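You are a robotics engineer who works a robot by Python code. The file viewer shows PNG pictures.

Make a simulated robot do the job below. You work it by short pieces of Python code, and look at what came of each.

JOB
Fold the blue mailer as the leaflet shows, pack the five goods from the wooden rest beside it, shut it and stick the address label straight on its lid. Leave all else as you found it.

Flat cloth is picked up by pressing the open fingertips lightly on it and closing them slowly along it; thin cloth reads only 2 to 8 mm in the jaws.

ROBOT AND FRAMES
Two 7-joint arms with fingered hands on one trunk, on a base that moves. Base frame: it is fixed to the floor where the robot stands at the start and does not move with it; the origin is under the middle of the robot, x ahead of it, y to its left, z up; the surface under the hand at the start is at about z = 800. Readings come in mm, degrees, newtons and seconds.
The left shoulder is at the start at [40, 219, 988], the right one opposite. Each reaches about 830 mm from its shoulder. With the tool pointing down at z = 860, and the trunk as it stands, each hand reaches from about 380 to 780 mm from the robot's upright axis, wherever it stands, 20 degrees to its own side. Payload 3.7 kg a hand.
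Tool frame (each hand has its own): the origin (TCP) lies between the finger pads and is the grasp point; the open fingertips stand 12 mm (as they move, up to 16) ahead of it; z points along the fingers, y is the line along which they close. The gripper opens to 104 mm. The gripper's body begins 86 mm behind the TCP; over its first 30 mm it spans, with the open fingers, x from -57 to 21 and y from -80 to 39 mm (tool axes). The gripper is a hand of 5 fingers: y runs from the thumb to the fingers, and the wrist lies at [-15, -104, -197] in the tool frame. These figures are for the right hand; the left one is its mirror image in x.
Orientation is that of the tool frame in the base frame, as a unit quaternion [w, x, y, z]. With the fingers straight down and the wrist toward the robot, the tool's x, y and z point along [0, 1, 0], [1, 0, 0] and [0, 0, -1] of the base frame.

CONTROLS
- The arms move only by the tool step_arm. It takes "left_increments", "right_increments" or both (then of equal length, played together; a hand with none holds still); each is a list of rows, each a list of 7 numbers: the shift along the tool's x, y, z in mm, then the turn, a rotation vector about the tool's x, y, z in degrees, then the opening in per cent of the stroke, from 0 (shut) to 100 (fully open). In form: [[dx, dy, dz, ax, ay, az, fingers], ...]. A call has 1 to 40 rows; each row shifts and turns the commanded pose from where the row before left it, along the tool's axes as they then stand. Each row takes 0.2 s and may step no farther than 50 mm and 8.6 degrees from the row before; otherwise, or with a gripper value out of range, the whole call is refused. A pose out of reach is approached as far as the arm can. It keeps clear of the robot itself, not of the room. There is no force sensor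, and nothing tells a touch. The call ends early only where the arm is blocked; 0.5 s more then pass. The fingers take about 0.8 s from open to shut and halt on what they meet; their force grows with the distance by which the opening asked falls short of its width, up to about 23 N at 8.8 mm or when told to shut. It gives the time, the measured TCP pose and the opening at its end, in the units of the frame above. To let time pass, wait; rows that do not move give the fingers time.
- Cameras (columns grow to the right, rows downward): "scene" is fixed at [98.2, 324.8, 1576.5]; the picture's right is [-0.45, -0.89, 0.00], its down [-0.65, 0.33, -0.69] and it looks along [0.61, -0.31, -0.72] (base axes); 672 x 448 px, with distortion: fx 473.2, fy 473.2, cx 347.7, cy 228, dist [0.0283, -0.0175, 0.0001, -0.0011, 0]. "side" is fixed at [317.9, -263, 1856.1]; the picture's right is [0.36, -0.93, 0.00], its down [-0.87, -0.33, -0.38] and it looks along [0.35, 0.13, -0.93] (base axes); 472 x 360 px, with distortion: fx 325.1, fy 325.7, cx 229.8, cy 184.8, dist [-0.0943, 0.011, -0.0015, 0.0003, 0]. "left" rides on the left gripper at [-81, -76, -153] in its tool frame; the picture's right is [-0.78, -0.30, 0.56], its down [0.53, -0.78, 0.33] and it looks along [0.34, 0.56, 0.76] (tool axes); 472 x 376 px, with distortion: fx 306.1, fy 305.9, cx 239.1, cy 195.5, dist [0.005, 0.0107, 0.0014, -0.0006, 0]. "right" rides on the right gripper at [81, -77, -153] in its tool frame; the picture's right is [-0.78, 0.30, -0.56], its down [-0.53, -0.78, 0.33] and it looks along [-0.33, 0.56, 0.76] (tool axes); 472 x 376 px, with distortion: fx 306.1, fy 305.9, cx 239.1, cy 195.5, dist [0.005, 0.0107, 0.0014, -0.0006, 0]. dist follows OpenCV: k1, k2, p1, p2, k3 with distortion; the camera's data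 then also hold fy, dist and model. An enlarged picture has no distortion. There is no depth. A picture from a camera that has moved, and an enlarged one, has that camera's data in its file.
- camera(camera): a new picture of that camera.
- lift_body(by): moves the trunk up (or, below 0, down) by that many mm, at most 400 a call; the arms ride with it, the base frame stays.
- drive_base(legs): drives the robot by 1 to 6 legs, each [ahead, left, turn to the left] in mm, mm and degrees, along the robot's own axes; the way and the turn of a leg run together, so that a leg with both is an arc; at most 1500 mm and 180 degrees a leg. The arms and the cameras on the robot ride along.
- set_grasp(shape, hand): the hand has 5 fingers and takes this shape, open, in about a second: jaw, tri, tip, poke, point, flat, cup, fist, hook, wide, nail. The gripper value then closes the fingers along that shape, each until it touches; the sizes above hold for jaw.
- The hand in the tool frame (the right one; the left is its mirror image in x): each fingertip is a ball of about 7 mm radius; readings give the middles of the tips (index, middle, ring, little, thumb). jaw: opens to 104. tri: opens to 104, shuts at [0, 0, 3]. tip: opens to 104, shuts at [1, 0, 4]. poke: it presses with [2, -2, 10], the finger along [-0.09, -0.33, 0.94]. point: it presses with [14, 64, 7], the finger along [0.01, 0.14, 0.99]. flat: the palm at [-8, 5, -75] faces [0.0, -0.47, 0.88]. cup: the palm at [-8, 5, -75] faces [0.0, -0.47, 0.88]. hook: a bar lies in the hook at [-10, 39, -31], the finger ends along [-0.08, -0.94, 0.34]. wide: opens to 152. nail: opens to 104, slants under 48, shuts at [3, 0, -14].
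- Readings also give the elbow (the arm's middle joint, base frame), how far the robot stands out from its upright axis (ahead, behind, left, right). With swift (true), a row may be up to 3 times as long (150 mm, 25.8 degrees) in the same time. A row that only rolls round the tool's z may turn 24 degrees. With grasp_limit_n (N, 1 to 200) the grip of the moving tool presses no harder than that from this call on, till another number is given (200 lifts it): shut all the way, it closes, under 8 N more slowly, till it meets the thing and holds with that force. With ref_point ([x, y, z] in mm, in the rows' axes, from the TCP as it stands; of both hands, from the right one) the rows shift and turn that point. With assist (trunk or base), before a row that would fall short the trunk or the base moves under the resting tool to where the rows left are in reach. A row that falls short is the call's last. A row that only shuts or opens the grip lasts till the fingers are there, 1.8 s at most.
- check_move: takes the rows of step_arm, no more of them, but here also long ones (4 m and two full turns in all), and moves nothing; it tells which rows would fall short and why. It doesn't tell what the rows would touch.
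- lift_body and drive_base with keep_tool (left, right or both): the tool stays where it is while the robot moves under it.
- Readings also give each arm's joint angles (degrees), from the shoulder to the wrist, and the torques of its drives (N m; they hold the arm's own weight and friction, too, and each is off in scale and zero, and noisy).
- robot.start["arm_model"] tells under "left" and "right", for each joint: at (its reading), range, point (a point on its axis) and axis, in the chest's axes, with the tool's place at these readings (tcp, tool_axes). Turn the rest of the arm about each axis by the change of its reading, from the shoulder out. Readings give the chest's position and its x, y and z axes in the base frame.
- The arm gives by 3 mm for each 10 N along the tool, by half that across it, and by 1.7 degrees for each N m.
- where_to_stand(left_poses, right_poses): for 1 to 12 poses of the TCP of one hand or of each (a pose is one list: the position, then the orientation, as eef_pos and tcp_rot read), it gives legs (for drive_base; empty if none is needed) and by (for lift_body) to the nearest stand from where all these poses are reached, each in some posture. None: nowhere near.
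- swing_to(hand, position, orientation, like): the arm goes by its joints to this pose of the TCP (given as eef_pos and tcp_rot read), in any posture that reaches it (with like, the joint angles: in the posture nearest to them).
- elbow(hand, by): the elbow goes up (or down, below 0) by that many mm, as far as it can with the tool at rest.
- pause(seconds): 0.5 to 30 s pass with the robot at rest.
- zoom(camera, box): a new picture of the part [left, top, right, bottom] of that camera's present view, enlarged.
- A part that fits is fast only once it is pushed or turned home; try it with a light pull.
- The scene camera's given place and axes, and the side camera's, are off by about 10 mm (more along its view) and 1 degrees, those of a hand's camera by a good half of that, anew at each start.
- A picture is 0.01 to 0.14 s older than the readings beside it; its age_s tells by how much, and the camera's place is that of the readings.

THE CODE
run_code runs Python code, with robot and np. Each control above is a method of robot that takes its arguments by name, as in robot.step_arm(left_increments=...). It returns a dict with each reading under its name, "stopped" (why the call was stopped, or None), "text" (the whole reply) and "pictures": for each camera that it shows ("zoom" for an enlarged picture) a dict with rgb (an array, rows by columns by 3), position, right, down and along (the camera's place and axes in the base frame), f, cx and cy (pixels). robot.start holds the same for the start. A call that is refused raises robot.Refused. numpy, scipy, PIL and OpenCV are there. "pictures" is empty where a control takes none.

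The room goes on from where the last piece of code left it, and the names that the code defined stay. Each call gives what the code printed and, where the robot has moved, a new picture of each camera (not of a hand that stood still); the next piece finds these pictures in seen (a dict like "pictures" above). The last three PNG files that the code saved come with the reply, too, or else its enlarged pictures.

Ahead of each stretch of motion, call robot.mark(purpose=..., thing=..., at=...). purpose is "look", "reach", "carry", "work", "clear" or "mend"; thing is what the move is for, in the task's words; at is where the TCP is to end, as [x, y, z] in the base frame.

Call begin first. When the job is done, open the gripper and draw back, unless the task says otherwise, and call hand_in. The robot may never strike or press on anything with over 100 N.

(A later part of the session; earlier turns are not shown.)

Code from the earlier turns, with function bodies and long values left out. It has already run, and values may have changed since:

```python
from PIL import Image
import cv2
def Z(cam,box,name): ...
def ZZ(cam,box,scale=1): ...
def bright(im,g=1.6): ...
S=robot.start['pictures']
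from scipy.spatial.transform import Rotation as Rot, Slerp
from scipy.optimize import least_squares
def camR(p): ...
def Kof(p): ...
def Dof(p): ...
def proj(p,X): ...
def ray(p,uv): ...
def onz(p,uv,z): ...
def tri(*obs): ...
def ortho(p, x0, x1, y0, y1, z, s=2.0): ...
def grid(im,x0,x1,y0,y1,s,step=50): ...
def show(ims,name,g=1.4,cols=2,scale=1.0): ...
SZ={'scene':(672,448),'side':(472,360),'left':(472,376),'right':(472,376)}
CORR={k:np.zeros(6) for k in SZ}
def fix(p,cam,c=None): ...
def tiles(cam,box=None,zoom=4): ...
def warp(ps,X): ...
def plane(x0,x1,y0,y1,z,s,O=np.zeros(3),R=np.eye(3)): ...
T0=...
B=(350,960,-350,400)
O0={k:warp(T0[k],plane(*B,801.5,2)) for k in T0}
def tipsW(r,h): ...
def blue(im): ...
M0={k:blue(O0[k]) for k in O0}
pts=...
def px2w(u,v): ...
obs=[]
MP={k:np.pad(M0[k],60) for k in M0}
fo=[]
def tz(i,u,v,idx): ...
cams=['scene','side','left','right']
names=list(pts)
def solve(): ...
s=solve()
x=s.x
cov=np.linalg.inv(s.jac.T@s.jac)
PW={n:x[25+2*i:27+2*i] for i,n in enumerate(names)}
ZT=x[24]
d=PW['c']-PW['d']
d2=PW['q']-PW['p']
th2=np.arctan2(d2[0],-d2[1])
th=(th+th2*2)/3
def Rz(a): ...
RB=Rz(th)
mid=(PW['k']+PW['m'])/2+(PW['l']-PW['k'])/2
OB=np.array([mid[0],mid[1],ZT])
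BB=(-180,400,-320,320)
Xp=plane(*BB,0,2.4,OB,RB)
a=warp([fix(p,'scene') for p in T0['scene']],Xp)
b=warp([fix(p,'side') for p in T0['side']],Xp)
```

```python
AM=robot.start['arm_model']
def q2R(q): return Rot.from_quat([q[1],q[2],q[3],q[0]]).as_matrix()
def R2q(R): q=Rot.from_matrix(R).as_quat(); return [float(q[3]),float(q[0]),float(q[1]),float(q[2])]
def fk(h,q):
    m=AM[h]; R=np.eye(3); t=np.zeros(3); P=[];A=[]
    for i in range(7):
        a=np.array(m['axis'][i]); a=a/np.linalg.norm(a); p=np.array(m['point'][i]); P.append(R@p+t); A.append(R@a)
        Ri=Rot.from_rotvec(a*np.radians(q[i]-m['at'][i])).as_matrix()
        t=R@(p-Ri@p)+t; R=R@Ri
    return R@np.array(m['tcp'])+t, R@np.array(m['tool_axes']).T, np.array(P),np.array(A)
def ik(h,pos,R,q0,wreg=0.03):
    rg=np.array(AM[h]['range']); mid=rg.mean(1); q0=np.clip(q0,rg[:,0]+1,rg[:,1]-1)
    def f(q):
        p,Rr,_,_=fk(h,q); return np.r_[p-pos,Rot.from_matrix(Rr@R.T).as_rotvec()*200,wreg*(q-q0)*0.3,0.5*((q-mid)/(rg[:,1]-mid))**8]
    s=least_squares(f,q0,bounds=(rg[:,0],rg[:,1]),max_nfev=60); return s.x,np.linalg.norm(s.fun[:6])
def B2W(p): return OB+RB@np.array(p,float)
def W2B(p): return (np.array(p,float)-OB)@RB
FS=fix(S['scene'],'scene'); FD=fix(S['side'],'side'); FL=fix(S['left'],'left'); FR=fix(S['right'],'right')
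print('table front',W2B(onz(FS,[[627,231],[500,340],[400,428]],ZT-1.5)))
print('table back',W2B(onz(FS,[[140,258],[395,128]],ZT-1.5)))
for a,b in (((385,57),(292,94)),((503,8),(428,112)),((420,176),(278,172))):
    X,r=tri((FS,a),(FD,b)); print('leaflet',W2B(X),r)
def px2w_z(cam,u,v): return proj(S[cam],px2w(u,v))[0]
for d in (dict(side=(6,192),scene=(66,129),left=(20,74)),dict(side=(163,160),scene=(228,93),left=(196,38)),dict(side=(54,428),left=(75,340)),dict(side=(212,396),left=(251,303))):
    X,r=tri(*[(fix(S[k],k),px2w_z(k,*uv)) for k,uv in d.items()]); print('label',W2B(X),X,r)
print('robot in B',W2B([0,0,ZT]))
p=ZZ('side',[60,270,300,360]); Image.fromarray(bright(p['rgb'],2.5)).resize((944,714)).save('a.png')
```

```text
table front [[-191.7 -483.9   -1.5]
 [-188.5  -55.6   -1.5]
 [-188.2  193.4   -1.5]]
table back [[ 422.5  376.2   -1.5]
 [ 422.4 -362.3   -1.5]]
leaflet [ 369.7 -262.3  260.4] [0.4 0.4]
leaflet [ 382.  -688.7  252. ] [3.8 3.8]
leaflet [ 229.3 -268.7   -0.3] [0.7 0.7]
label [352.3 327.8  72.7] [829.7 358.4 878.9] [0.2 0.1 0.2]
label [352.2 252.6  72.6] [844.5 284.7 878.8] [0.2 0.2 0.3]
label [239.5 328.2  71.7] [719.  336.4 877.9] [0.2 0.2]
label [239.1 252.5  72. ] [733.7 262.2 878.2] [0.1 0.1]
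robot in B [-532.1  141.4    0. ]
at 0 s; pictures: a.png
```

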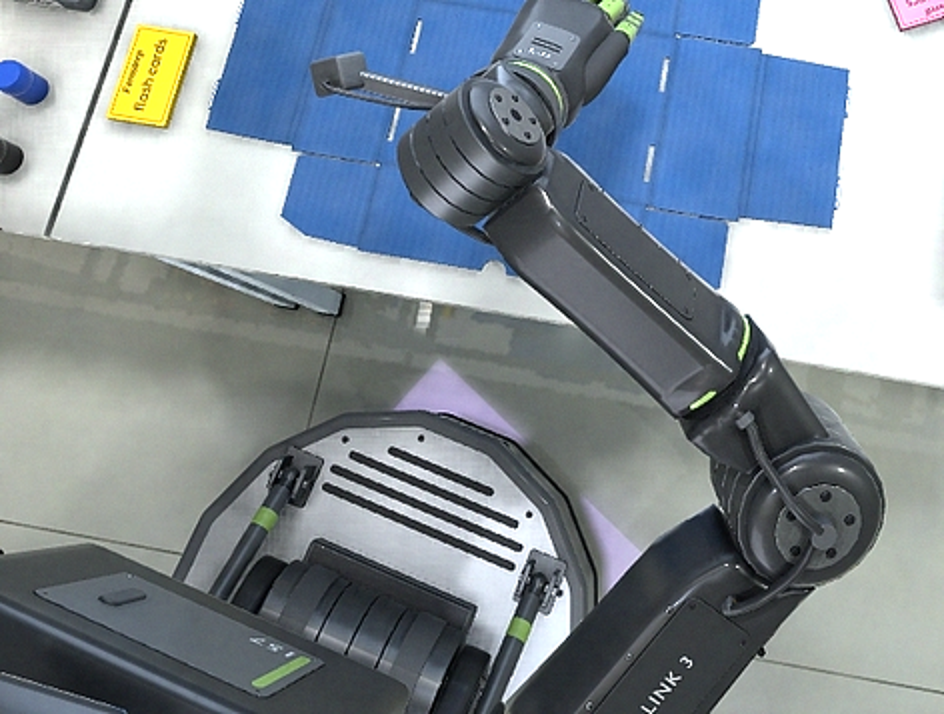

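```python
pf=fix(p,'side')
for z in (150,250,350): print('base rim',z,onz(pf,np.array([[430,412],[600,590],[185,560],[545,470]])/2,z)[:,:2].tolist().__repr__()[:0],onz(pf,np.array([[430,412],[600,590],[185,560],[545,470]])/2,z)[:,:2].ravel())
print('left foot',W2B(onz(pf,[[170,155]],20)),'right foot',W2B(onz(FS,[[553,351]],0)), W2B(onz(FD,[[322,303]],20)))
def tool(yaw,tilt=0,roll=0):
    # in blank frame: yaw of tool y from +u (to the left), tilt: fingers swing toward +y (thumb lower), roll about tool y
    R0=np.array([[0,1,0],[1,0,0],[0,0,-1.]]).T
    return Rz(np.radians(yaw))@R0@Rot.from_euler('x',-tilt,degrees=True).as_matrix()@Rot.from_euler('y',roll,degrees=True).as_matrix()
print(np.round(tool(0,30),2))
Q0={'left':np.array([80,40,-50,90,80,-70,20.]),'right':np.array([80,35,-60,90,-110,80,-120.])}
def test(h,pB,RtB,stand,q0=None):
    # stand=(u,v,chest z), heading along u
    pos=np.array([pB[0]-stand[0],pB[1]-stand[1],pB[2]+ZT-stand[2]])
    q,e=ik(h,pos,RtB,Q0[h] if q0 is None else q0); return q,e,fk(h,q)[2][3]
poses=[('right',(-10,-30,10),tool(30)),('right',(-10,-30,10),tool(70)),('left',(-150,30,10),tool(0,25)),('left',(-60,30,80),tool(0,10)),('left',(205,165,10),tool(-55,25)),('left',(250,165,10),tool(90,-25)),('left',(0,160,180),tool(0,0)),('left',(0,115,40),tool(-90,0)),('right',(0,-115,40),tool(90,0)),('left',(0,265,10),tool(-90,25))]
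for stand in ((-532,141,988),(-500,0,1100),(-450,0,1100),(-450,0,1200),(-410,0,1150)):
    print(stand)
    for h,pB,R in poses:
        q,e,el=test(h,pB,R,stand); print('  ',h,pB,q.round(0),round(e,1),el.round(0))
```

```text
base rim 150  [ 252.8   62.8  137.1 -227.1  -17.8  279.7  241.2 -107.7]
base rim 250  [ 256.3   44.   147.4 -229.1    1.5  248.2  245.5 -116.6]
base rim 350  [ 259.9   25.1  157.7 -231.1   20.8  216.7  249.7 -125.6]
left foot [[-155.4  341.6 -786.2]] right foot [[-150.5 -673.9 -806.2]] [[-135.9 -659.7 -786.2]]
[[ 0.   0.9  0.5]
 [ 1.   0.   0. ]
 [ 0.   0.5 -0.9]]
(-532, 141, 988)
   right (-10, -30, 10) [  77.   50.  -68.  105. -110.   70. -156.] 0.0 [ 252. -452.  -42.]
   right (-10, -30, 10) [ 130.   41. -143.  112.  -90.   19. -172.] 73.8 [ 239. -418.  147.]
   left (-150, 30, 10) [  98.   -9. -102.  116.   40. -111.  121.] 0.0 [346. 149.  38.]
   left (-60, 30, 80) [  94.   -1.  -80.   96.   47. -102.   89.] 0.0 [354. 193.  27.]
   left (205, 165, 10) [ 82.  -1. -39.  11.  92. -54. -66.] 0.2 [355. 203. -25.]
   left (250, 165, 10) [ 90. -13. -42.   8.  30. -79. 110.] 99.4 [344. 132.  16.]
   left (0, 160, 180) [104.  16. -72.  86.  67. -99.  65.] 0.0 [338. 289.  80.]
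   left (0, 115, 40) [ 79.  12. -58.  67.  91. -84. -39.] 0.0 [348. 268. -48.]
   right (0, -115, 40) [ 134.   49. -147.  116. -110.   19. -172.] 149.4 [ 206. -451.  140.]
   left (0, 265, 10) [ 59.  33. -38.  72. 110. -83. -63.] 0.0 [ 279.  382. -126.]
(-500, 0, 1100)
   right (-10, -30, 10) [  69.   31.  -80.  106. -134.   67. -133.] 0.0 [ 301. -369.  -98.]
   right (-10, -30, 10) [ 106.   25. -129.  100.  -90.   19. -172.] 21.7 [ 323. -342.   70.]
   left (-150, 30, 10) [  27.   21.  -78.  136.  -31. -106.   68.] 0.0 [ 182.  314. -266.]
   left (-60, 30, 80) [  69.   24.  -78.  125.   28. -104.   85.] 0.0 [ 318.  331. -100.]
   left (205, 165, 10) [ 65.  16. -34.  25.  97. -59. -77.] 0.0 [ 325.  297. -112.]
   left (250, 165, 10) [ 81.  -3. -44.   8.  31. -76. 100.] 62.0 [353. 190. -33.]
   left (0, 160, 180) [ 82.  43. -64. 113.  59. -95.  61.] 0.0 [280. 423. -23.]
   left (0, 115, 40) [ 62.  35. -56.  84.  94. -79. -50.] 0.0 [ 281.  387. -115.]
   right (0, -115, 40) [ 120.   30. -147.  110. -106.    4. -172.] 80.7 [ 290. -370.  125.]
   left (0, 265, 10) [ 45.  42. -29.  60. 112. -93. -87.] 0.0 [ 222.  423. -158.]
(-450, 0, 1100)
   right (-10, -30, 10) [  67.   34.  -81.  117. -138.   72. -126.] 0.0 [ 292. -381. -105.]
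   right (-10, -30, 10) [ 107.   28. -130.  107.  -90.   19. -172.] 5.1 [ 315. -358.   73.]
   left (-150, 30, 10) [  15.   18.  -79.  141.  -45. -106.   61.] 0.0 [ 123.  300. -295.]
   left (-60, 30, 80) [  76.   24.  -87.  134.   32. -108.   98.] 0.0 [329. 327. -69.]
   left (205, 165, 10) [ 52.  28. -37.  56.  95. -54. -60.] 0.0 [ 274.  358. -160.]
   left (250, 165, 10) [ 81.  -3. -43.   8.  30. -83. 100.] 28.0 [353. 187. -32.]
   left (0, 160, 180) [ 83.  47. -65. 124.  62. -98.  68.] 0.0 [266. 439. -17.]
   left (0, 115, 40) [ 59.  42. -57.  98.  94. -76. -43.] 0.0 [ 257.  417. -116.]
   right (0, -115, 40) [ 122.   33. -147.  118. -106.    7. -172.] 67.1 [ 278. -383.  130.]
   left (0, 265, 10) [ 35.  51. -28.  76. 118. -87. -83.] 0.0 [ 172.  458. -160.]
(-450, 0, 1200)
   right (-10, -30, 10) [  57.   33.  -87.  108. -151.   61. -125.] 0.0 [ 272. -374. -150.]
   right (-10, -30, 10) [  92.   26. -130.   98. -100.   14. -172.] 0.1 [ 331. -344.   -2.]
   left (-150, 30, 10) [ 21.  25. -93. 126. -42. -99.  85.] 0.0 [ 145.  337. -274.]
   left (-60, 30, 80) [  46.   24.  -79.  127.    3. -103.   81.] 0.0 [ 254.  331. -203.]
   left (205, 165, 10) [ 49.  19. -31.  37.  98. -53. -81.] 0.0 [ 279.  314. -183.]
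   left (250, 165, 10) [ 72.  -3. -43.   8.  28. -72. 102.] 40.5 [344. 188. -82.]
   left (0, 160, 180) [ 64.  48. -64. 127.  45. -93.  68.] 0.0 [246. 441. -90.]
   left (0, 115, 40) [ 51.  40. -62.  91.  90. -66. -52.] 0.0 [ 241.  409. -152.]
   right (0, -115, 40) [ 106.   31. -147.  107. -115.    2. -172.] 51.6 [ 311. -372.   61.]
   left (0, 265, 10) [ 30.  42. -27.  62. 111. -87. -97.] 0.0 [ 177.  424. -198.]
(-410, 0, 1150)
   right (-10, -30, 10) [  60.   35.  -86.  121. -149.   71. -120.] 0.0 [ 274. -386. -134.]
   right (-10, -30, 10) [  80.   38. -104.  112. -112.   37. -170.] 0.0 [ 295. -401.  -51.]
   left (-150, 30, 10) [  11.   23.  -89.  136.  -52. -104.   72.] 0.0 [  99.  322. -293.]
   left (-60, 30, 80) [  68.   22.  -94.  137.   21. -112.  103.] 0.0 [ 318.  318. -113.]
   left (205, 165, 10) [ 42.  32. -36.  65.  96. -49. -61.] 0.0 [ 237.  375. -192.]
   left (250, 165, 10) [ 77.  -3. -48.   8.  34. -83. 101.] 6.0 [349. 185. -57.]
   left (0, 160, 180) [ 74.  50. -65. 135.  55. -98.  74.] 0.0 [249. 451. -49.]
   left (0, 115, 40) [ 53.  47. -62. 106.  90. -67. -42.] 0.0 [ 229.  437. -130.]
   right (0, -115, 40) [ 115.   34. -147.  119. -111.    7. -172.] 47.5 [ 289. -390.   98.]
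   left (0, 265, 10) [ 21.  49. -19.  81. 114. -85. -87.] 0.0 [ 132.  455. -189.]
at 0 s; pictures: none, as the robot has not moved
```

```python
Q0['right']=np.array([70,35,-60,95,70,-80,20.])
for stand in ((-450,0,1150),(-450,30,1200)):
    print(stand)
    for h,pB,R in poses+[('right',(-10,-30,10),tool(0)),('right',(0,-265,10),tool(90,25)),('right',(0,-115,160),tool(90,25)),('right',(-60,-560,30),tool(90,0)),('right',(-60,-560,30),tool(0,0))]:
        if h=='right':
            q,e,el=test(h,pB,R,stand); print('  ',h,pB,q.round(0),round(e,1),el.round(0))
stand=(-450,0,1150)
qa=np.array(AM['right']['at'])
for tgt in (((-10,-40,150),tool(60)),((-10,-40,200),tool(60,30)),((20,-60,250),tool(45,50))):
    qb,e,_=test('right',tgt[0],tgt[1],stand); pa=fk('right',qa)[0]; pb=fk('right',qb)[0]; print(qb.round(0),e)
    for t in np.linspace(0,1,9):
        p=fk('right',qa+(qb-qa)*t)[0]; d=np.cross(p-pa,(pb-pa)/np.linalg.norm(pb-pa)); print('   ',p.round(0),round(np.linalg.norm(d)))
```

```text
(-450, 0, 1150)
   right (-10, -30, 10) [ 49.  31. -69. 113.  32. -73.  44.] 0.0 [ 255. -367. -180.]
   right (-10, -30, 10) [ 54.  34. -69. 103.  67. -59. -10.] 0.0 [ 264. -382. -154.]
   right (0, -115, 40) [ 52.  40. -56.  96.  89. -73. -47.] 0.0 [ 246. -411. -145.]
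   right (-10, -30, 10) [ 49.  23. -73. 113.  19. -94.  74.] 0.0 [ 270. -326. -190.]
   right (0, -265, 10) [ 36.  51. -38.  71. 122. -82. -92.] 0.0 [ 175. -458. -160.]
   right (0, -115, 160) [ 44.  39. -29.  97. 106. -80. -52.] 0.0 [ 226. -412. -170.]
   right (-60, -560, 30) [  52.   65.  -45.   39.  105. -103. -119.] 0.0 [ 165. -500.  -80.]
   right (-60, -560, 30) [ -6.  46.  35.  93.  58. -77. -21.] 0.0 [  34. -458. -211.]
(-450, 30, 1200)
   right (-10, -30, 10) [ 42.  35. -68. 110.  28. -65.  41.] 0.0 [ 225. -387. -196.]
   right (-10, -30, 10) [ 49.  37. -70.  99.  68. -53. -17.] 0.0 [ 242. -397. -167.]
   right (0, -115, 40) [ 47.  42. -56.  91.  90. -70. -56.] 0.0 [ 226. -420. -159.]
   right (-10, -30, 10) [ 42.  28. -71. 111.  13. -86.  72.] 0.0 [ 236. -350. -212.]
   right (0, -265, 10) [  33.   44.  -30.   57.  114.  -89. -101.] 0.0 [ 181. -434. -186.]
   right (0, -115, 160) [ 39.  44. -32.  93. 110. -77. -63.] 0.0 [ 202. -431. -172.]
   right (-60, -560, 30) [  62.   53.  -54.    8.   99. -102. -139.] 7.5 [ 225. -463.  -84.]
   right (-60, -560, 30) [ 51.  91. -85.  82. 115. -21. -27.] 0.0 [  49. -538.   -6.]
[ 67.  35. -61. 113.  71. -74.  10.] 0.0005633972728809012
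    [524. -91.  23.] 0
    [467.  22.  15.] 116
    [407.  91.  75.] 220
    [402. 103. 162.] 264
    [465.  73. 208.] 228
    [552.  34. 168.] 155
    [596.   5.  49.] 120
    [556. -14. -93.] 90
    [ 440.  -40. -194.] 0
[ 52.  49. -49. 124.  70. -44.   5.] 0.002269030456080348
    [524. -91.  23.] 0
    [463.   2.   2.] 89
    [398.  59.  44.] 181
    [376.  67. 118.] 236
    [413.  40. 171.] 223
    [482.   3. 160.] 154
    [533. -25.  79.] 80
    [523. -35. -39.] 47
    [ 440.  -40. -144.] 0
[ 32.  44. -31. 131.  42. -36.  20.] 0.003740260305695215
    [524. -91.  23.] 0
    [468.   3.  -3.] 90
    [405.  60.  31.] 176
    [376.  68.  98.] 227
    [397.  37. 152.] 219
    [450.  -8. 156.] 160
    [499. -44. 101.] 82
    [512. -60.   7.] 26
    [470. -60. -94.] 0
at 0 s; pictures: none, as the robot has not moved
```

```python
LOG=[]
def keep(r):
    global ST
    ST={k:v for k,v in r.items() if k not in('pictures','text')}; LOG.append(ST)
    if r.get('stopped'): print('STOPPED:',r['stopped'])
    return r
def brief(r=None):
    r=r or ST
    for h in('left','right'):
        print(h,'B',W2B(r[h+'_eef_pos']),'gap',r[h+'_finger_gap'],r[h+'_shape'],'q',np.round(r[h+'_joint angles']).tolist(),'tq',r[h+'_joint torques'])
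    print('t',r['t'],'base',r['robot x, y, heading'],'chest',r['chest position'])
robot.mark(purpose='reach',thing='blue mailer',at=B2W([15,-45,12]).tolist())
keep(robot.lift_body(by=190,keep_tool='both')); brief()
tg=B2W([-450,0,0])[:2]-np.array(ST['robot x, y, heading'][:2]); leg=Rz(-th/2)[:2,:2]@tg
r=keep(robot.drive_base(legs=[[float(leg[0]),float(leg[1]),float(np.degrees(th))]])); brief(); print(r['text'])
```

```text
left B [-31.4 326.3 269.5] gap 103.6 jaw q [75.0, 66.0, -51.0, 122.0, 69.0, -91.0, 49.0] tq [10.21, 2.54, 4.61, -0.62, -0.28, 0.26, 0.11]
right B [-33.2 -52.5 200.9] gap 103.6 jaw q [83.0, 32.0, -76.0, 106.0, -128.0, 89.0, -111.0] tq [17.2, -1.65, 6.62, 1.84, -0.71, -0.47, 0.0]
t 3.5 base [0.8, 0.7, -0.0] chest [2.5, 1.1, 1175.9]
left B [  3.5 276.8 270.4] gap 103.6 jaw q [75.0, 66.0, -51.0, 122.0, 69.0, -91.0, 49.0] tq [10.09, 2.31, 4.91, -0.92, -0.2, 0.21, 0.23]
right B [ 75.7 -92.4 201.9] gap 103.6 jaw q [83.0, 32.0, -76.0, 106.0, -128.0, 89.0, -111.0] tq [17.29, -1.72, 6.96, 1.98, -0.79, -0.4, 0.2]
t 5.5 base [106.4, -119.5, 11.2] chest [111.0, -122.8, 1175.8]
t: 5.5
left_eef_pos: [498.0, 239.2, 1076.6]
left_tcp_rot: [0.0, 0.634, 0.774, -0.002]
left_finger_gap: 103.6
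left_shape: jaw
left_fingertips: [[-5.7, 58.0, 2.9], [11.2, 59.2, 3.9], [27.4, 59.9, 0.4], [42.3, 57.4, -18.8], [0.3, -59.4, 1.8]]
left_joint angles: [74.7, 65.9, -50.7, 121.9, 68.6, -91.4, 48.8]
left_joint torques: [10.09, 2.31, 4.91, -0.92, -0.2, 0.21, 0.23]
left_elbow: [187.8, 403.7, 1149.4]
right_eef_pos: [642.1, -108.3, 1008.1]
right_tcp_rot: [0.0, 0.634, 0.773, -0.002]
right_finger_gap: 103.6
right_shape: jaw
right_fingertips: [[6.4, 58.5, 4.0], [-10.9, 58.7, 4.0], [-28.2, 59.7, 1.3], [-43.6, 56.5, -18.3], [0.1, -58.6, 2.1]]
right_joint angles: [83.3, 32.5, -75.8, 106.3, -127.6, 89.3, -110.7]
right_joint torques: [17.29, -1.72, 6.96, 1.98, -0.79, -0.4, 0.2]
right_elbow: [492.3, -427.0, 1147.7]
trunk travel left (down, up): [-413.0, 59.0]
robot x, y, heading: [106.4, -119.5, 11.2]
stands out: [604.0, 334.0, 578.0, 440.0]
chest position: [111.0, -122.8, 1175.8]
chest axes: [[0.9806, 0.196, -0.0026], [-0.196, 0.9806, -0.0005], [0.0025, 0.001, 1.0]]
at 6 s; pictures: scene, right, left, side
```

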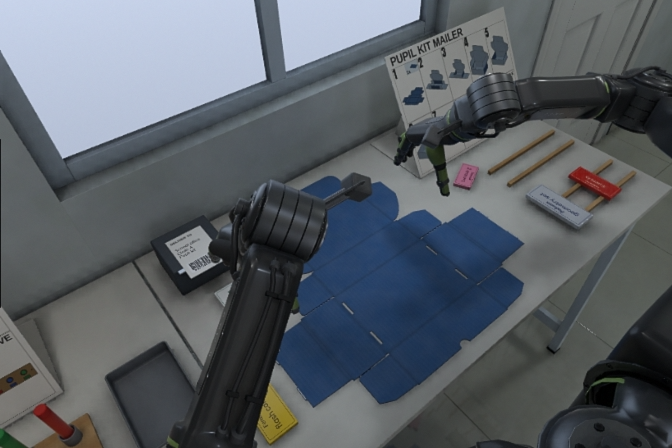

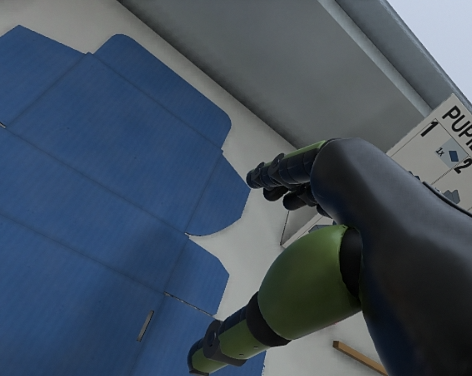

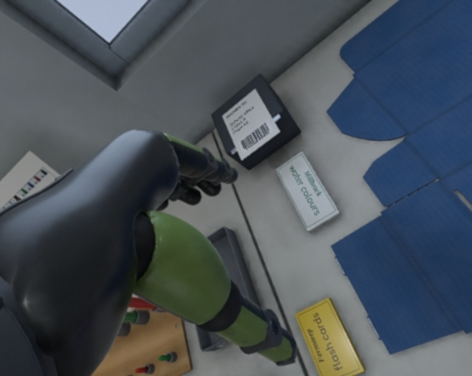

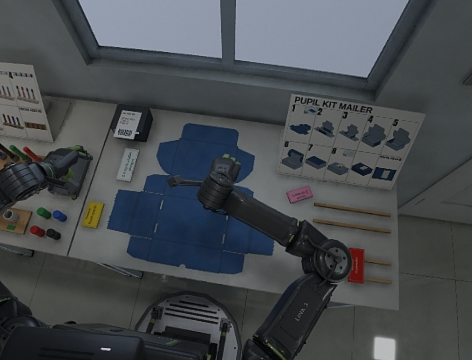

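```python
T1={'scene':tiles('scene',[150,120,650,448],4),'side':tiles('side',[70,95,410,300],5),'left':tiles('left',[200,0,472,376],3),'right':tiles('right',[0,10,300,376],3)}
S1=dict(seen)
OB0,RB0=OB.copy(),RB.copy()
BR=(-200,420,-320,320)
Xr=plane(*BR,0,2,OB0,RB0)
RS=warp([fix(p,'side') for p in T1['side']],Xr); RS0=warp([fix(p,'side') for p in T0['side']],Xr)
REFM=[blue(RS),blue(RS0)]; CS0=CORR['side'].copy()
feat={}
for sg in (1,-1):
    for n,(u,v) in dict(w1=(278,179),w2=(223,179),lc=(308,111),nt=(157,114),e1=(138,193),e2=(80,195),s1=(41,116),s2=(-41,116),i1=(72,281),i2=(-72,281),f1=(-80,198),f2=(-139,193),tk=(372,99),f3=(-156,119)).items(): feat[n+'LR'[sg<0]]=(u,v*sg)
feat['notch']=(-150,0)
def r2px(u,v): return int(round((BR[3]-v)*2)),int(round((BR[1]-u)*2))
def px2r(a,b): return OB0+RB0@np.array([BR[1]-b/2,BR[3]-a/2,0])
def match(ps,cam,only=None,rng=10,thr=0.006):
    F=[fix(p,cam) for p in ps]; im=warp(F,Xr); m=blue(im); valid=im.sum(2)>0; out=[]
    for n,(u,v) in feat.items():
        if only and n not in only: continue
        a,b=r2px(u,v); h=38 if n[:2] in('s1','s2','tk') else 24
        if not valid[b-h-4:b+h+5,a-h-4:a+h+5].all(): continue
        ref=REFM[1] if n in('i2R','f2R0') and False else REFM[0]
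        T=ref[b-h:b+h+1,a-h:a+h+1]; sc=cv2.matchTemplate(m[b-h-rng:b+h+rng+1,a-h-rng:a+h+rng+1],T,cv2.TM_SQDIFF)/T.size
        if sc.min()>thr or T.std()<0.1: continue
        s8=cv2.resize(sc,None,fx=8,fy=8,interpolation=cv2.INTER_CUBIC); j,i=np.unravel_index(s8.argmin(),s8.shape)
        X=px2r(a-rng+(i+.5)/8-.5,b-rng+(j+.5)/8-.5); out.append((n,cam,F[0]['raw'],proj(F[0],X)[0]))
    print(cam,[o[0] for o in out]); return out
OBS=[]
for Tt in (T0,T1):
    for k in ('scene','left','right'): OBS+=match(Tt[k],k)
OBS+=match(T1['side'],'side')
cnt={n:sum(o[0]==n for o in OBS) for n in feat}; print(cnt)
def solve2(zprior=(801.5,8)):
    nm=[n for n in feat if sum(o[0]==n for o in OBS)>=2]; ob=[o for o in OBS if o[0] in nm]
    views={}
    for n,k,p,uv in ob: views.setdefault(id(p),(k,p,[],[])); views[id(p)][2].append(nm.index(n)); views[id(p)][3].append(uv)
    views=list(views.values()); hv=[i for i,v in enumerate(views) if v[0] in('left','right')]
    def f(x):
        C={k:x[6*i:6*i+6] for i,k in enumerate(cams)}; z=x[24]; P=x[25:25+2*len(nm)].reshape(-1,2); E=x[25+2*len(nm):].reshape(-1,6); r=[]
        for i,(k,p,ix,uv) in enumerate(views):
            c=C[k]+(E[hv.index(i)] if i in hv else 0)
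            r+=list(((onz(fix(p,k,c),uv,z)[:,:2]-P[ix])/0.3).ravel())
        for k,p,uv,X in fo:
            q=fix(p,k,C[k]); r+=list(np.cross(X-q['position'],ray(q,uv)[0])/(1.5 if k in('scene','side') else 0.8))
        for k in cams: r+=list(C[k]/np.array([6,6,10,.6,.6,.6])/(1 if k in('scene','side') else 0.6))
        r+=list((E/np.array([.4,.4,.4,.1,.1,.1])).ravel()); r.append((z-zprior[0])/zprior[1])
        return np.array(r)
    x0=np.r_[np.concatenate([CORR[k] for k in cams]),ZT,np.array([B2W([*feat[n],0])[:2] for n in nm]).ravel(),np.zeros(6*len(hv))]
    s=least_squares(f,x0,loss='soft_l1'); x=s.x; cov=np.linalg.inv(s.jac.T@s.jac)
    print('z',x[24].round(2),'sd',np.sqrt(np.diag(cov))[24:27],'rms',np.sqrt(np.mean(s.fun[:2*len(ob)]**2))*0.3); print(np.round(x[25+2*len(nm):].reshape(-1,6),2).tolist())
    return x,nm
x,nm=solve2()
for i,k in enumerate(cams): print(k,np.round(x[6*i:6*i+6],2).tolist())
```

```text
scene ['lcL', 'e1L', 'e2L', 's1L', 's2L', 'i2L', 'f1L', 'f2L', 'tkL', 'f3L', 'w1R', 'w2R', 'lcR', 'e1R', 's2R', 'i2R', 'f1R', 'f2R', 'tkR', 'f3R', 'notch']
left ['w1L', 'w2L', 'lcL', 'e1L', 'e2L', 'i1L', 'i2L', 'tkL']
right ['lcL', 'w1R', 'w2R', 'lcR', 'e1R', 'i2R', 'tkR']
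scene ['e2L', 's1L', 's2L', 'i2L', 'f1L', 'f2L', 'f3L', 'w1R', 'w2R', 'e1R', 's2R', 'i2R', 'f1R', 'f2R', 'tkR', 'f3R', 'notch']
left ['w1L', 'w2L', 'lcL', 'e1L', 'e2L', 'i1L', 'i2L', 'tkL']
right ['w1L', 'lcL', 'tkL', 'w2R', 'lcR', 'e1R', 'tkR']
side ['w1L', 'w2L', 'lcL', 'ntL', 'e1L', 'e2L', 's1L', 's2L', 'i1L', 'i2L', 'f1L', 'f2L', 'tkL', 'f3L', 'w1R', 'w2R', 'lcR', 'ntR', 'e1R', 's1R', 's2R', 'i2R', 'f1R', 'f2R', 'tkR', 'f3R', 'notch']
{'w1L': 4, 'w2L': 3, 'lcL': 6, 'ntL': 1, 'e1L': 4, 'e2L': 5, 's1L': 3, 's2L': 3, 'i1L': 3, 'i2L': 5, 'f1L': 3, 'f2L': 3, 'tkL': 5, 'f3L': 3, 'w1R': 4, 'w2R': 5, 'lcR': 4, 'ntR': 1, 'e1R': 5, 'e2R': 0, 's1R': 1, 's2R': 3, 'i1R': 0, 'i2R': 4, 'f1R': 3, 'f2R': 3, 'tkR': 5, 'f3R': 3, 'notch': 3}
z 806.01 sd [2.6 2.4 0.9] rms 0.12827922519496474
[[0.06, -0.18, -0.02, -0.07, -0.02, 0.07], [-0.1, -0.02, -0.11, -0.06, 0.04, 0.06], [-0.14, 0.46, -0.02, 0.09, 0.04, -0.09], [0.2, -0.07, 0.08, 0.03, -0.07, -0.03]]
scene [6.27, -7.29, 5.14, 0.19, 0.32, -1.11]
side [-3.34, -0.39, -10.3, -0.14, -0.02, -0.26]
left [-2.53, 4.49, -8.14, -0.33, 0.04, -0.22]
right [-1.7, -0.51, -3.76, 0.0, 0.05, 0.36]
at 6 s; pictures: 150_zoom.png, 151_zoom.png, 152_zoom.png
```

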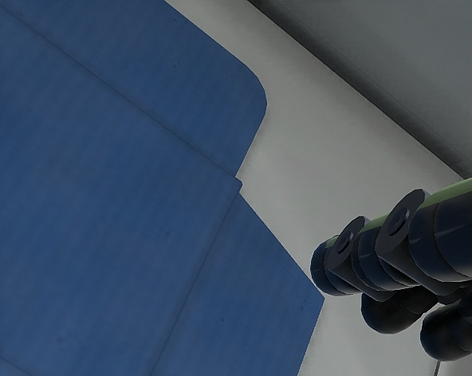

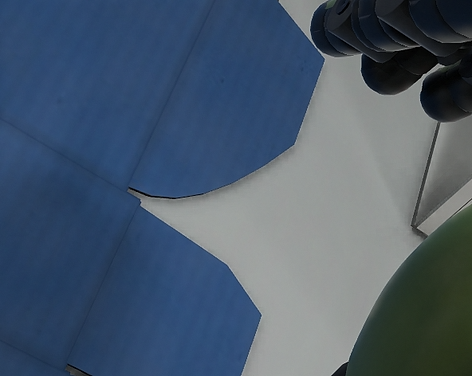

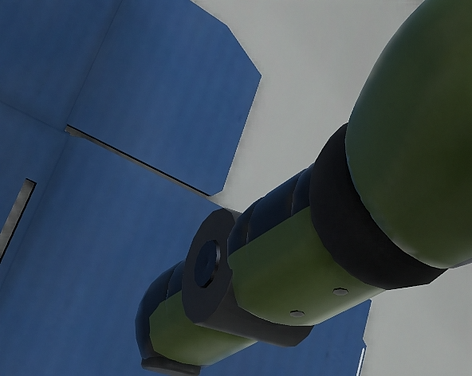

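```python
def applycal(x,nm):
    global ZT,OB,RB,th
    for i,k in enumerate(cams): CORR[k]=x[6*i:6*i+6].copy()
    ZT=x[24]; P=x[25:25+2*len(nm)].reshape(-1,2); F=np.array([feat[n] for n in nm],float)
    a=F-F.mean(0); b=P-P.mean(0); th=np.arctan2((a[:,0]*b[:,1]-a[:,1]*b[:,0]).sum(),(a*b).sum()); RB=Rz(th)
    sc=np.linalg.norm(b)/np.linalg.norm(a)
    OB=np.r_[P.mean(0)-sc*RB[:2,:2]@F.mean(0),ZT]; print('OB',OB,'th',np.degrees(th),'scale',round(sc,4))
applycal(x,nm)
def chest(r=None):
    r=r or ST; return np.array(r['chest position']),np.array(r['chest axes']).T
def ikB(h,pB,RtB,q0=None,**k):
    c,Rc=chest(); return ik(h,Rc.T@(B2W(pB)-c),Rc.T@RB@RtB,np.array(ST[h+'_joint angles']) if q0 is None else np.array(q0,float),**k)
def fkB(h,q):
    c,Rc=chest(); p,R,P,A=fk(h,q); return W2B(c+Rc@p),RB.T@Rc@R,W2B(c+P@Rc.T)
qa=np.array(ST['right_joint angles']); print(fkB('right',qa)[0])
for pB,R in (((15,-45,120),tool(90)),((15,-45,170),tool(90,20)),((30,-60,200),tool(70,20))):
  for q0 in ([50,40,-60,100,80,-60,-40],[90,30,-110,100,70,-20,-10],[100,30,-130,100,70,-10,0]):
    qb,e=ikB('right',pB,R,q0); pa=fkB('right',qa)[0]; pb=fkB('right',qb)[0]
    P=np.array([fkB('right',qa+(qb-qa)*t)[0] for t in np.linspace(0,1,21)])
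    d=np.linalg.norm(np.cross(P-pa,(pb-pa)/np.linalg.norm(pb-pa)),axis=1)
    print(pB,qb.round(0),round(e,1),'dev',d.max().round(),'min',P.min(0),'max',P.max(0))
```

```text
OB [550.2 -32.8 806. ] th 11.433825314020943 scale 0.9996
[ 74.4 -93.  203.6]
(15, -45, 120) [ 63.  30. -60.  93.  88. -75. -37.] 0.0 dev 291.0 min [-34.7 -93.  120. ] max [207.1 104.3 450.1]
(15, -45, 120) [ 87.  35. -95.  93. 110. -53. -41.] 0.0 dev 274.0 min [-57.2 -93.  120. ] max [175.1 103.9 395.2]
(15, -45, 120) [  96.   33. -109.   93.  121.  -45.  -46.] 0.0 dev 273.0 min [-72.7 -93.  120. ] max [159.9 109.3 376.4]
(15, -45, 170) [ 56.  35. -49.  95. 103. -69. -46.] 0.0 dev 298.0 min [-40.8 -93.  170. ] max [206.9  88.3 469.2]
(15, -45, 170) [ 79.  43. -83.  95. 126. -49. -57.] 0.0 dev 266.0 min [-60.7 -93.  167. ] max [181.2  79.3 422.8]
(15, -45, 170) [ 80.  43. -86.  95. 128. -48. -58.] 0.0 dev 264.0 min [-62.4 -93.  166.7] max [179.7  79.1 420.4]
(30, -60, 200) [ 57.  42. -49. 106.  88. -58. -20.] 0.0 dev 285.0 min [-49.8 -93.  197. ] max [167.9  79.7 471. ]
(30, -60, 200) [ 87.  50. -90. 106. 109. -34. -26.] 0.0 dev 237.0 min [-73.8 -93.  192.5] max [131.8  69.8 417.1]
(30, -60, 200) [  95.   50. -100.  106.  115.  -29.  -29.] 0.0 dev 229.0 min [-82.5 -93.  190.8] max [125.1  69.9 407.9]
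at 6 s; pictures: none, as the robot has not moved
```

```python
qb,e=ikB('right',(15,-45,110),tool(90),[75,35,-80,95,100,-60,-40]); print(qb.round(0))
def jp(qs,n=12): return np.array([fkB('right',qs[i]+(qs[i+1]-qs[i])*t)[0] for i in range(len(qs)-1) for t in np.linspace(0,1,n)])
from scipy.optimize import minimize
rg=np.array(AM['right']['range'])
def cost(q):
    P=jp([qa,q,qb],8); L=np.linalg.norm(np.diff(P,axis=0),axis=1).sum()
    return L+5*np.maximum(0,150-P[:11,2]).max()+5*np.maximum(0,108-P[:,2]).max()+0.02*((q-(qa+qb)/2)**2).sum()
s=minimize(cost,(qa+qb)/2,method='Powell',bounds=rg,options=dict(maxfev=1500)); qm=s.x; print(qm.round(0),s.fun)
print(jp([qa,qm,qb],6).round(0)); print(fkB('right',qm)[2].round(0))
```

```text
[ 75.  34. -81.  93. 100. -61. -38.]
[ 68.  55. -84. 102. -43.  26. -46.] 679.7780532086002
[[  74.  -93.  204.]
 [  36.  -62.  167.]
 [   9.  -35.  163.]
 [   7.  -22.  179.]
 [  35.  -35.  196.]
 [  81.  -79.  197.]
 [  81.  -79.  197.]
 [ 147.  -84.  246.]
 [ 194. -107.  232.]
 [ 191. -111.  173.]
 [ 126.  -84.  116.]
 [  15.  -45.  110.]]
[[-410. -153.  370.]
 [-410. -221.  370.]
 [-360. -299.  350.]
 [-227. -471.  299.]
 [-150. -417.  280.]
 [ -15. -274.  249.]
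 [   2. -226.  229.]]
at 6 s; pictures: none, as the robot has not moved
```

```python
def swing(h,pB,RtB,like):
    return keep(robot.swing_to(hand=h,position=B2W(pB).tolist(),orientation=R2q(RB@RtB),like=[float(v) for v in like]))
robot.mark(purpose='reach',thing='blue mailer, base panel (to hold it down)',at=B2W([15,-45,12]).tolist())
pm,Rm,_=fkB('right',qm)
swing('right',pm,Rm,qm); brief()
swing('right',(15,-45,110),tool(90),qb); brief()
```

```text
left B [  2.5 277.1 270.7] gap 103.6 jaw q [75.0, 66.0, -51.0, 122.0, 69.0, -91.0, 49.0] tq [10.07, 2.4, 4.57, -0.97, -0.3, 0.19, 0.13]
right B [ 81.6 -78.5 196.4] gap 103.5 jaw q [67.0, 55.0, -82.0, 102.0, -44.0, 27.0, -45.0] tq [14.55, 1.16, 6.62, 2.98, 0.33, -0.63, 0.14]
t 8.6 base [106.3, -119.5, 11.2] chest [109.1, -123.0, 1174.7]
left B [  2.6 278.4 269.4] gap 103.6 jaw q [75.0, 66.0, -51.0, 122.0, 69.0, -92.0, 49.0] tq [9.83, 1.75, 4.21, -0.92, -0.32, 0.13, 0.13]
right B [ 14.9 -44.5 109.9] gap 103.5 jaw q [74.0, 34.0, -78.0, 93.0, 99.0, -63.0, -38.0] tq [16.32, -1.49, 6.66, 2.91, 0.35, 0.4, 0.07]
t 12.7 base [106.3, -119.5, 11.2] chest [110.9, -121.0, 1172.8]
at 13 s; pictures: scene, right, side
```

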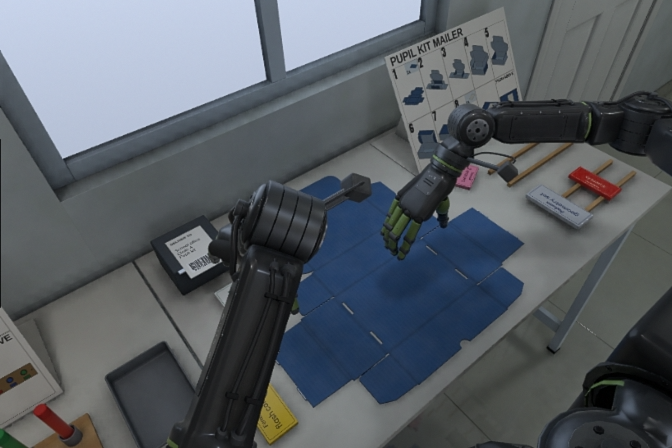

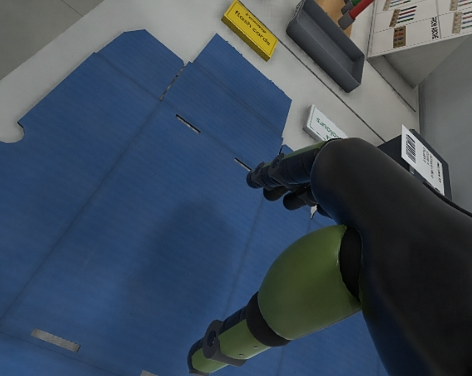

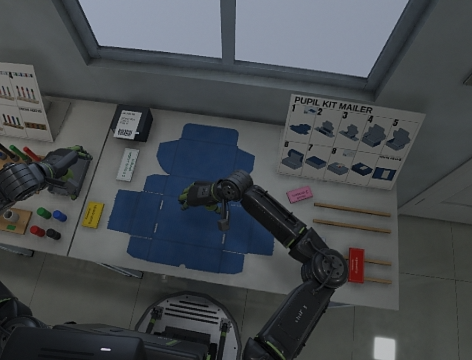

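```python
T2=tiles('right',[0,10,300,376],3); OBS+=match(T2,'right'); x,nm=solve2(); applycal(x,nm)
for k in cams: print(k,np.round(CORR[k],2).tolist())
def poseB(h,r=None):
    r=r or ST; return W2B(r[h+'_eef_pos']),RB.T@q2R(r[h+'_tcp_rot'])
def tipsB(h,r=None): return W2B(tipsW(r or ST,h))
CMD={}
def sync(h,g=None):
    CMD[h]=[np.array(ST[h+'_eef_pos'],float),q2R(ST[h+'_tcp_rot']),CMD[h][2] if g is None else g]
sync('left',100); sync('right',100)
def cmdB(h): return W2B(CMD[h][0]),RB.T@CMD[h][1],CMD[h][2]
def sample(h,wps,v=40,w=7.5,ease=True,n=None,smooth=0):
    # wps: list of (pB,RtB,g); None keeps the earlier value
    K=[list(cmdB(h))]
    for wp in wps:
        wp=list(wp)+[None]*(3-len(wp)); K.append([np.array(wp[0],float) if wp[0] is not None else K[-1][0],wp[1] if wp[1] is not None else K[-1][1],wp[2] if wp[2] is not None else K[-1][2]])
    d=[max(np.linalg.norm(b[0]-a[0])/v,np.degrees(Rot.from_matrix(a[1].T@b[1]).magnitude())/w,abs(b[2]-a[2])/30,1e-4) for a,b in zip(K,K[1:])]
    s=np.r_[0,np.cumsum(d)]; N=n or int(np.ceil(s[-1]+(1 if ease and s[-1]>1.5 else 0)-1e-6)); N=max(N,1)
    wt=np.ones(N)
    if ease and N>2: wt[0]=wt[-1]=0.5
    t=np.minimum(np.cumsum(wt)/wt.sum()*s[-1],s[-1])
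    P=np.stack([np.interp(t,s,[k[0][i] for k in K]) for i in range(3)],1); G=np.interp(t,s,[k[2] for k in K])
    Rs=Slerp(s,Rot.from_matrix([k[1] for k in K]))(t).as_matrix()
    for _ in range(smooth):
        Q=np.vstack([K[0][0],P]); P[:-1]=0.25*Q[:-2]+0.5*Q[1:-1]+0.25*Q[2:]
    return [(P[i],Rs[i],G[i]) for i in range(N)]
def rows(h,seq):
    p,R,g=CMD[h]; out=[]
    for pB,RtB,g in seq:
        p2=B2W(pB); R2=RB@RtB
        out.append([float(v) for v in (*(R.T@(p2-p)),*np.degrees(Rot.from_matrix(R.T@R2).as_rotvec()),np.clip(g,0,100))]); p,R=p2,R2
    return out,[p,R,g]
def play(left=None,right=None,check=False,**kw):
    seqs={h:s for h,s in(('left',left),('right',right)) if s}; N=max(len(s) for s in seqs.values())
    seqs={h:list(s)+[s[-1]]*(N-len(s)) for h,s in seqs.items()}
    if check:
        print(robot.check_move(**{h+'_increments':rows(h,s[:40])[0] for h,s in seqs.items()})['text'][:900]); return
    for i in range(0,N,40):
        rr={h:rows(h,s[i:i+40]) for h,s in seqs.items()}
        r=keep(robot.step_arm(**{h+'_increments':v[0] for h,v in rr.items()},**kw))
        for h in rr: CMD[h]=rr[h][1]
        if r.get('stopped'):
            print(r['text'][:700])
            for h in rr: sync(h)
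            return r
    for h in seqs:
        e=poseB(h); c=cmdB(h); print(h,'at',e[0],'err',e[0]-c[0],'ang',np.degrees(Rot.from_matrix(e[1]@c[1].T).as_rotvec()),'gap',ST[h+'_finger_gap'])
    return r
def look(cam,pB,zoom=6,g=None):
    p0=fix(S[cam],cam) if cam in('scene','side') else handcam(cam)
    uv=proj(p0,B2W(pB))[0]; W,H=SZ[cam]; w=W/zoom/2; hh=H/zoom/2
    u=min(max(uv[0],w),W-w); v=min(max(uv[1],hh),H-hh)
    return fix(ZZ(cam,[int(round(u-w)),int(round(v-hh)),int(round(u+w)),int(round(v+hh))]),cam)
HC={}
for h in('left','right'):
    R=q2R(robot.start[h+'_tcp_rot']); HC[h]=(R.T@(S[h]['position']-np.array(robot.start[h+'_eef_pos'])),camR(S[h])@R)
def handcam(h):
    R=q2R(ST[h+'_tcp_rot']); p={k:v for k,v in S[h].items() if k!='rgb'}; p['position']=np.array(ST[h+'_eef_pos'])+R@HC[h][0]; p['right'],p['down'],p['along']=HC[h][1]@R.T; return fix(p,h)
def drawtips(p,hs=('left','right'),g=1.6):
    im=bright(p['rgb'],g).copy()
    for h in hs:
        for x_ in tipsW(ST,h):
            if (x_-p['position'])@p['along']<20: continue
            a=proj(p,x_)[0]; r=7*p['f']/np.linalg.norm(x_-p['position'])
            if abs(a).max()<5000: cv2.circle(im,(int(a[0]),int(a[1])),int(r),(255,0,0),1)
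    return im
t=tipsB('right'); print(t)
show([drawtips(look('scene',t[1]+[0,0,15],10),g=1.8),drawtips(look('scene',t[4]+[0,0,15],10),g=1.8),bright(look('scene',t[1]+[0,-50,70],3.5)['rgb'],1.8),bright(look('side',t[1]+[0,-70,70],5)['rgb'],2.2)],'a.png',g=1)
```

```text
right ['f3L']
z 802.6 sd [1.4 1.3 0.9] rms 0.12870013671937636
[[0.07, -0.09, -0.08, -0.06, -0.03, 0.07], [-0.14, 0.02, -0.21, -0.07, 0.08, 0.07], [-0.06, 0.29, 0.06, 0.08, 0.01, -0.08], [0.27, -0.05, 0.05, 0.03, -0.07, -0.02], [0.21, 0.04, 0.11, 0.03, -0.13, -0.02]]
OB [551.6 -34.5 802.6] th 11.466614026264178 scale 1.006
scene [6.84, -7.01, 2.97, 0.18, 0.35, -1.09]
side [-1.08, -0.6, -13.93, -0.15, -0.05, -0.22]
left [-2.71, 4.4, -7.41, -0.32, -0.03, -0.16]
right [-1.31, -0.51, -1.9, 0.04, -0.02, 0.38]
[[   7.4   15.9  109.2]
 [  24.7   16.1  109.2]
 [  42.    17.1  111.8]
 [  57.5   13.9  131.3]
 [  13.7 -101.2  111.3]]
at 13 s; pictures: a.png
```

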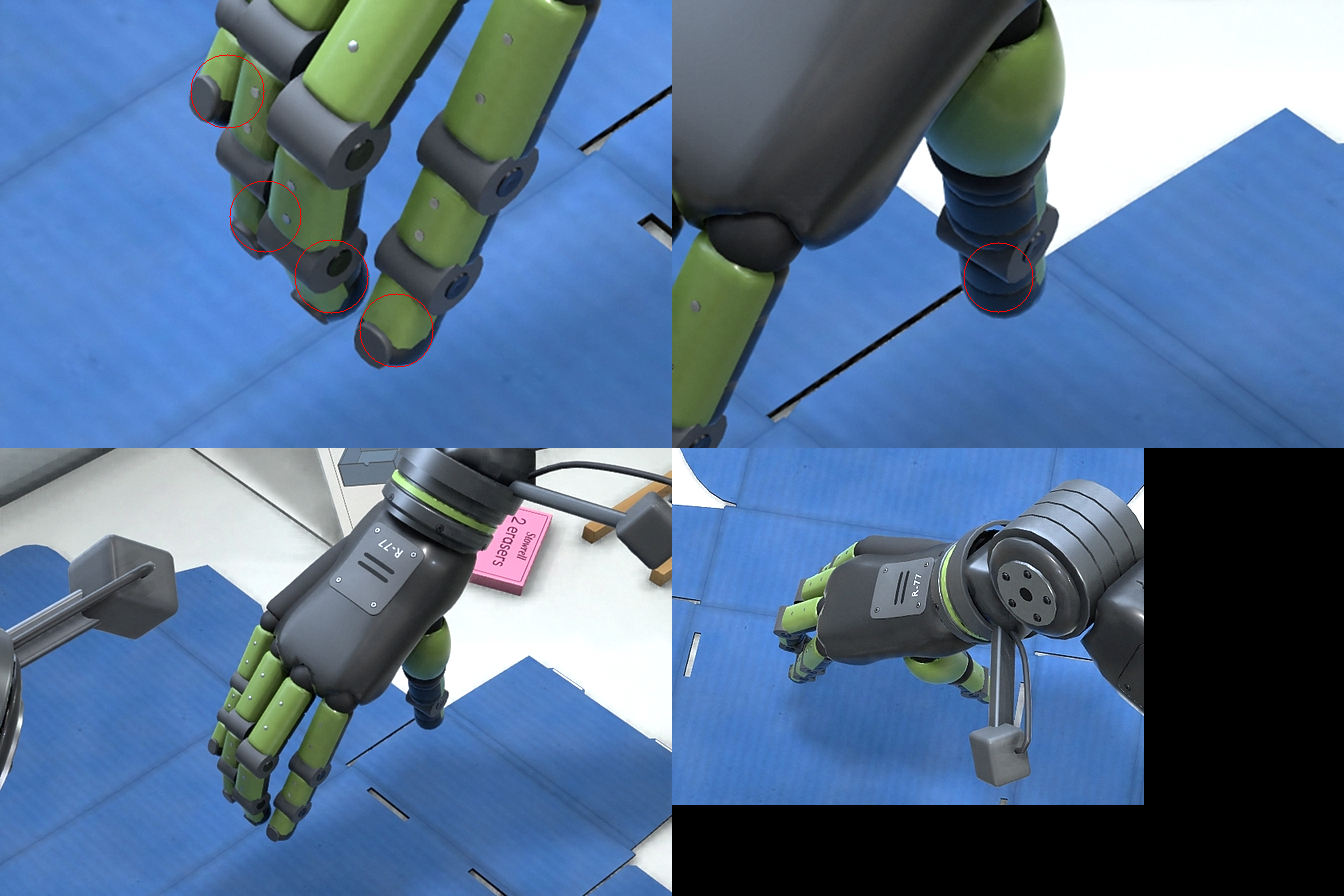

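```python
SC=1.006
def match(ps,cam,only=None,rng=8,thr=0.012,dbg=None):
    F=[fix(p,cam) for p in ps]; Xq=plane(*BR,0,2,OB,RB*SC); im=warp(F,Xq); m=blue(im); valid=im.sum(2)>0; out=[]; info=[]
    if dbg: Image.fromarray(bright(im,1.4)).save(dbg)
    for n,(u,v) in feat.items():
        if only and n not in only: continue
        a,b=r2px(u,v); h=38 if n[:2] in('s1','s2','tk') else 20
        if not valid[b-h-2:b+h+3,a-h-2:a+h+3].all(): continue
        T=REFM[0][b-h:b+h+1,a-h:a+h+1]; sc=cv2.matchTemplate(m[b-h-rng:b+h+rng+1,a-h-rng:a+h+rng+1],T,cv2.TM_SQDIFF)/T.size
        if sc.min()>thr or T.std()<0.1: continue
        s8=cv2.resize(sc,None,fx=8,fy=8,interpolation=cv2.INTER_CUBIC); j,i=np.unravel_index(s8.argmin(),s8.shape)
        da,db=-rng+(i+.5)/8-.5,-rng+(j+.5)/8-.5
        X=OB+SC*RB@np.array([BR[1]-(b+db)/2,BR[3]-(a+da)/2,0]); out.append((n,cam,F[0]['raw'],proj(F[0],X)[0])); info.append((n,round(-db/2,1),round(-da/2,1),round(float(sc.min()),4)))
    print(cam,info); return out
OBS=OBS[:-1]; o=match(T2,'right',dbg='a.png'); OBS+=o
x,nm=solve2(); applycal(x,nm)
for k in cams: print(k,np.round(CORR[k],2).tolist())
```

```text
right [('e2L', np.float64(-2.3), np.float64(-2.9), 0.0026), ('s2L', np.float64(-1.7), np.float64(-2.3), 0.0011), ('i2L', np.float64(-1.6), np.float64(-2.7), 0.0005), ('f1L', np.float64(-1.6), np.float64(-2.8), 0.002), ('f2L', np.float64(-1.7), np.float64(-2.5), 0.0005), ('f3L', np.float64(-1.3), np.float64(-2.7), 0.0006)]
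z 801.18 sd [1.2 1.2 0.9] rms 0.13143992395237508
[[0.07, -0.05, -0.11, -0.06, -0.03, 0.07], [-0.18, 0.05, -0.18, -0.08, 0.09, 0.05], [-0.02, 0.24, 0.09, 0.08, 0.01, -0.08], [0.28, -0.07, 0.1, 0.03, -0.08, -0.03], [0.32, -0.01, 0.04, 0.04, -0.18, -0.0]]
OB [552.2 -35.  801.2] th 11.47939113264998 scale 1.0085
scene [6.7, -6.97, 2.11, 0.18, 0.35, -1.07]
side [0.27, -1.06, -15.27, -0.13, -0.03, -0.21]
left [-2.77, 4.36, -7.05, -0.31, -0.05, -0.16]
right [-1.13, -0.85, -1.34, 0.1, -0.03, 0.41]
at 13 s; pictures: a.png
```

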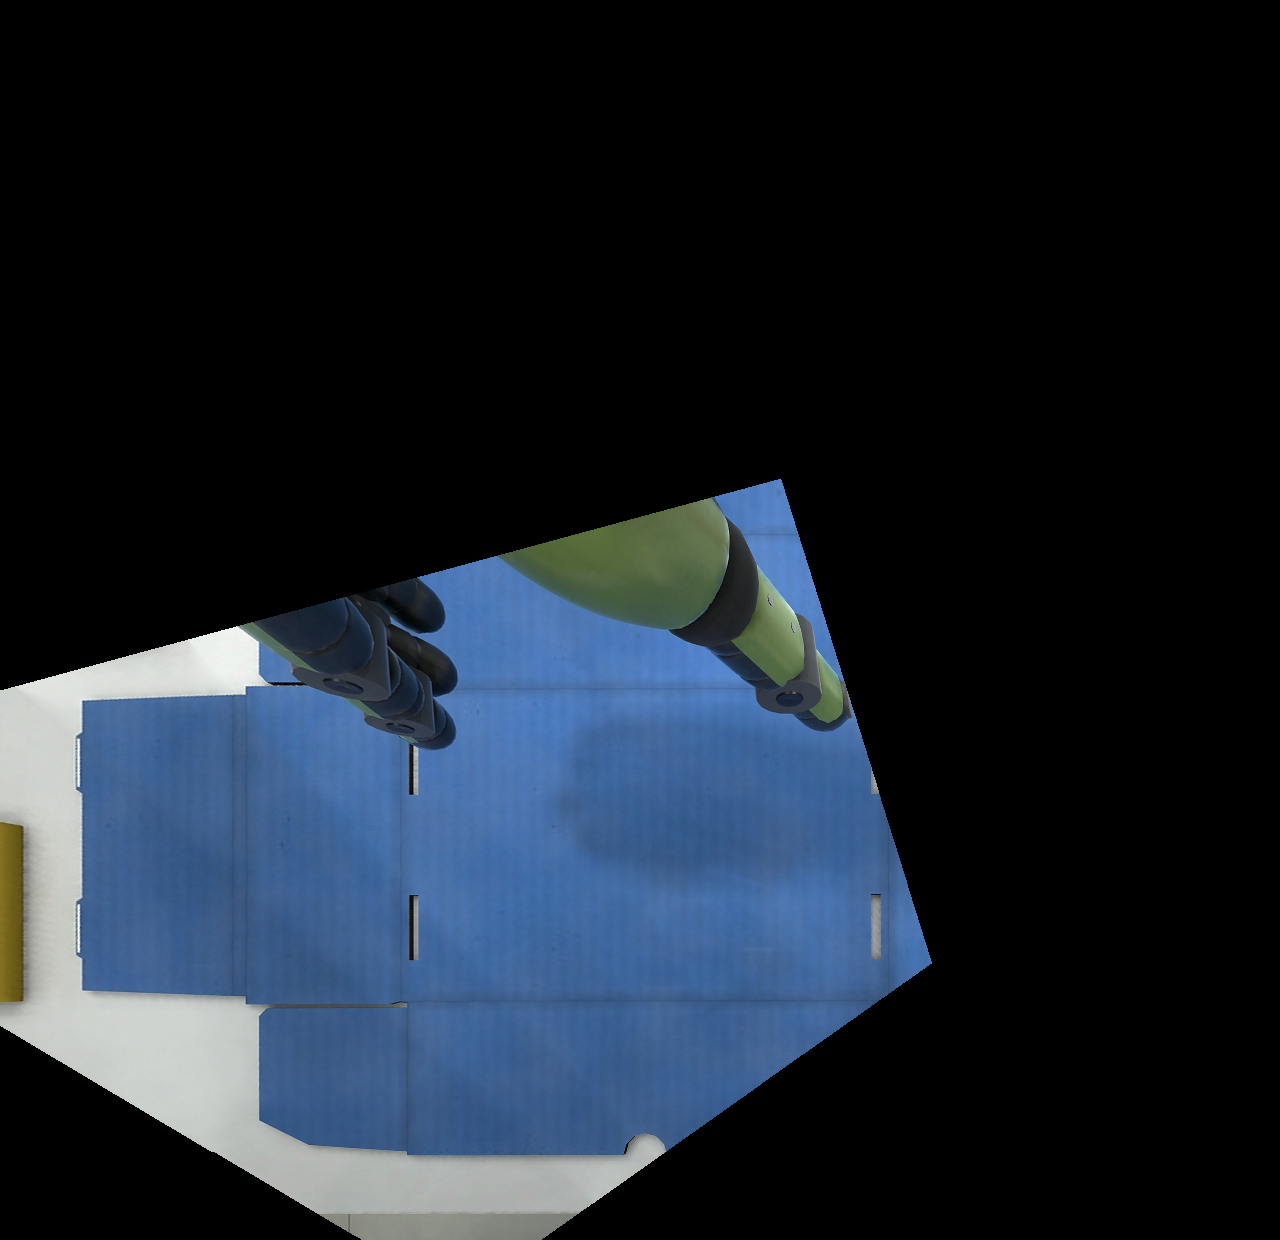

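```python
SC=1.0085
keep(robot.set_grasp(shape='nail',hand='left')); print(ST['left_fingertips'],ST['left_finger_gap'])
sync('left',100); sync('right',100)
L=sample('left',[((-145,75,50),tool(0,15),40)])
R=sample('right',[((15,-45,17),tool(90),100)],n=len(L))
play(L,R,check=True)
print(ikB('left',(-145,75,50),tool(0,15)),ikB('left',(-145,75,5),tool(0,25)))
```

```text
[[0.6, 57.9, 2.1], [8.7, -4.9, -43.1], [25.8, -7.3, -52.4], [35.9, -9.4, -57.4], [0.3, -59.4, 1.8]] 97.5
left hand would fall short: row 5, 6, 7, 8, 9, 10 (row 5: joint 4 at its end (1 is at the shoulder); short by 26.0 mm and 1.0 degrees; another posture of the arm reaches the last pose; with assist the robot looks for a place from which the rows are in reach)
left fingertips at the last pose, as now bent (base frame): [[450.0, 20.0, 866.0], [378.0, 15.0, 894.0], [370.0, 29.0, 902.0], [364.0, 40.0, 907.0], [339.0, -2.0, 836.0]]
right fingertips at the last pose, as now bent (base frame): [[560.0, -21.0, 817.0], [576.0, -17.0, 816.0], [593.0, -13.0, 820.0], [608.0, -12.0, 839.0], [589.0, -135.0, 818.0]]
(array([  30.2,   31.5,  -84.9,  142.4,  -20.2, -108.4,   78.9]), np.float64(0.007808053072525375)) (array([  26.3,   33.8,  -95.5,  132.9,  -39.4, -100. ,   88. ]), np.float64(0.005659032712311977))
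at 14 s; pictures: scene, left, side
```

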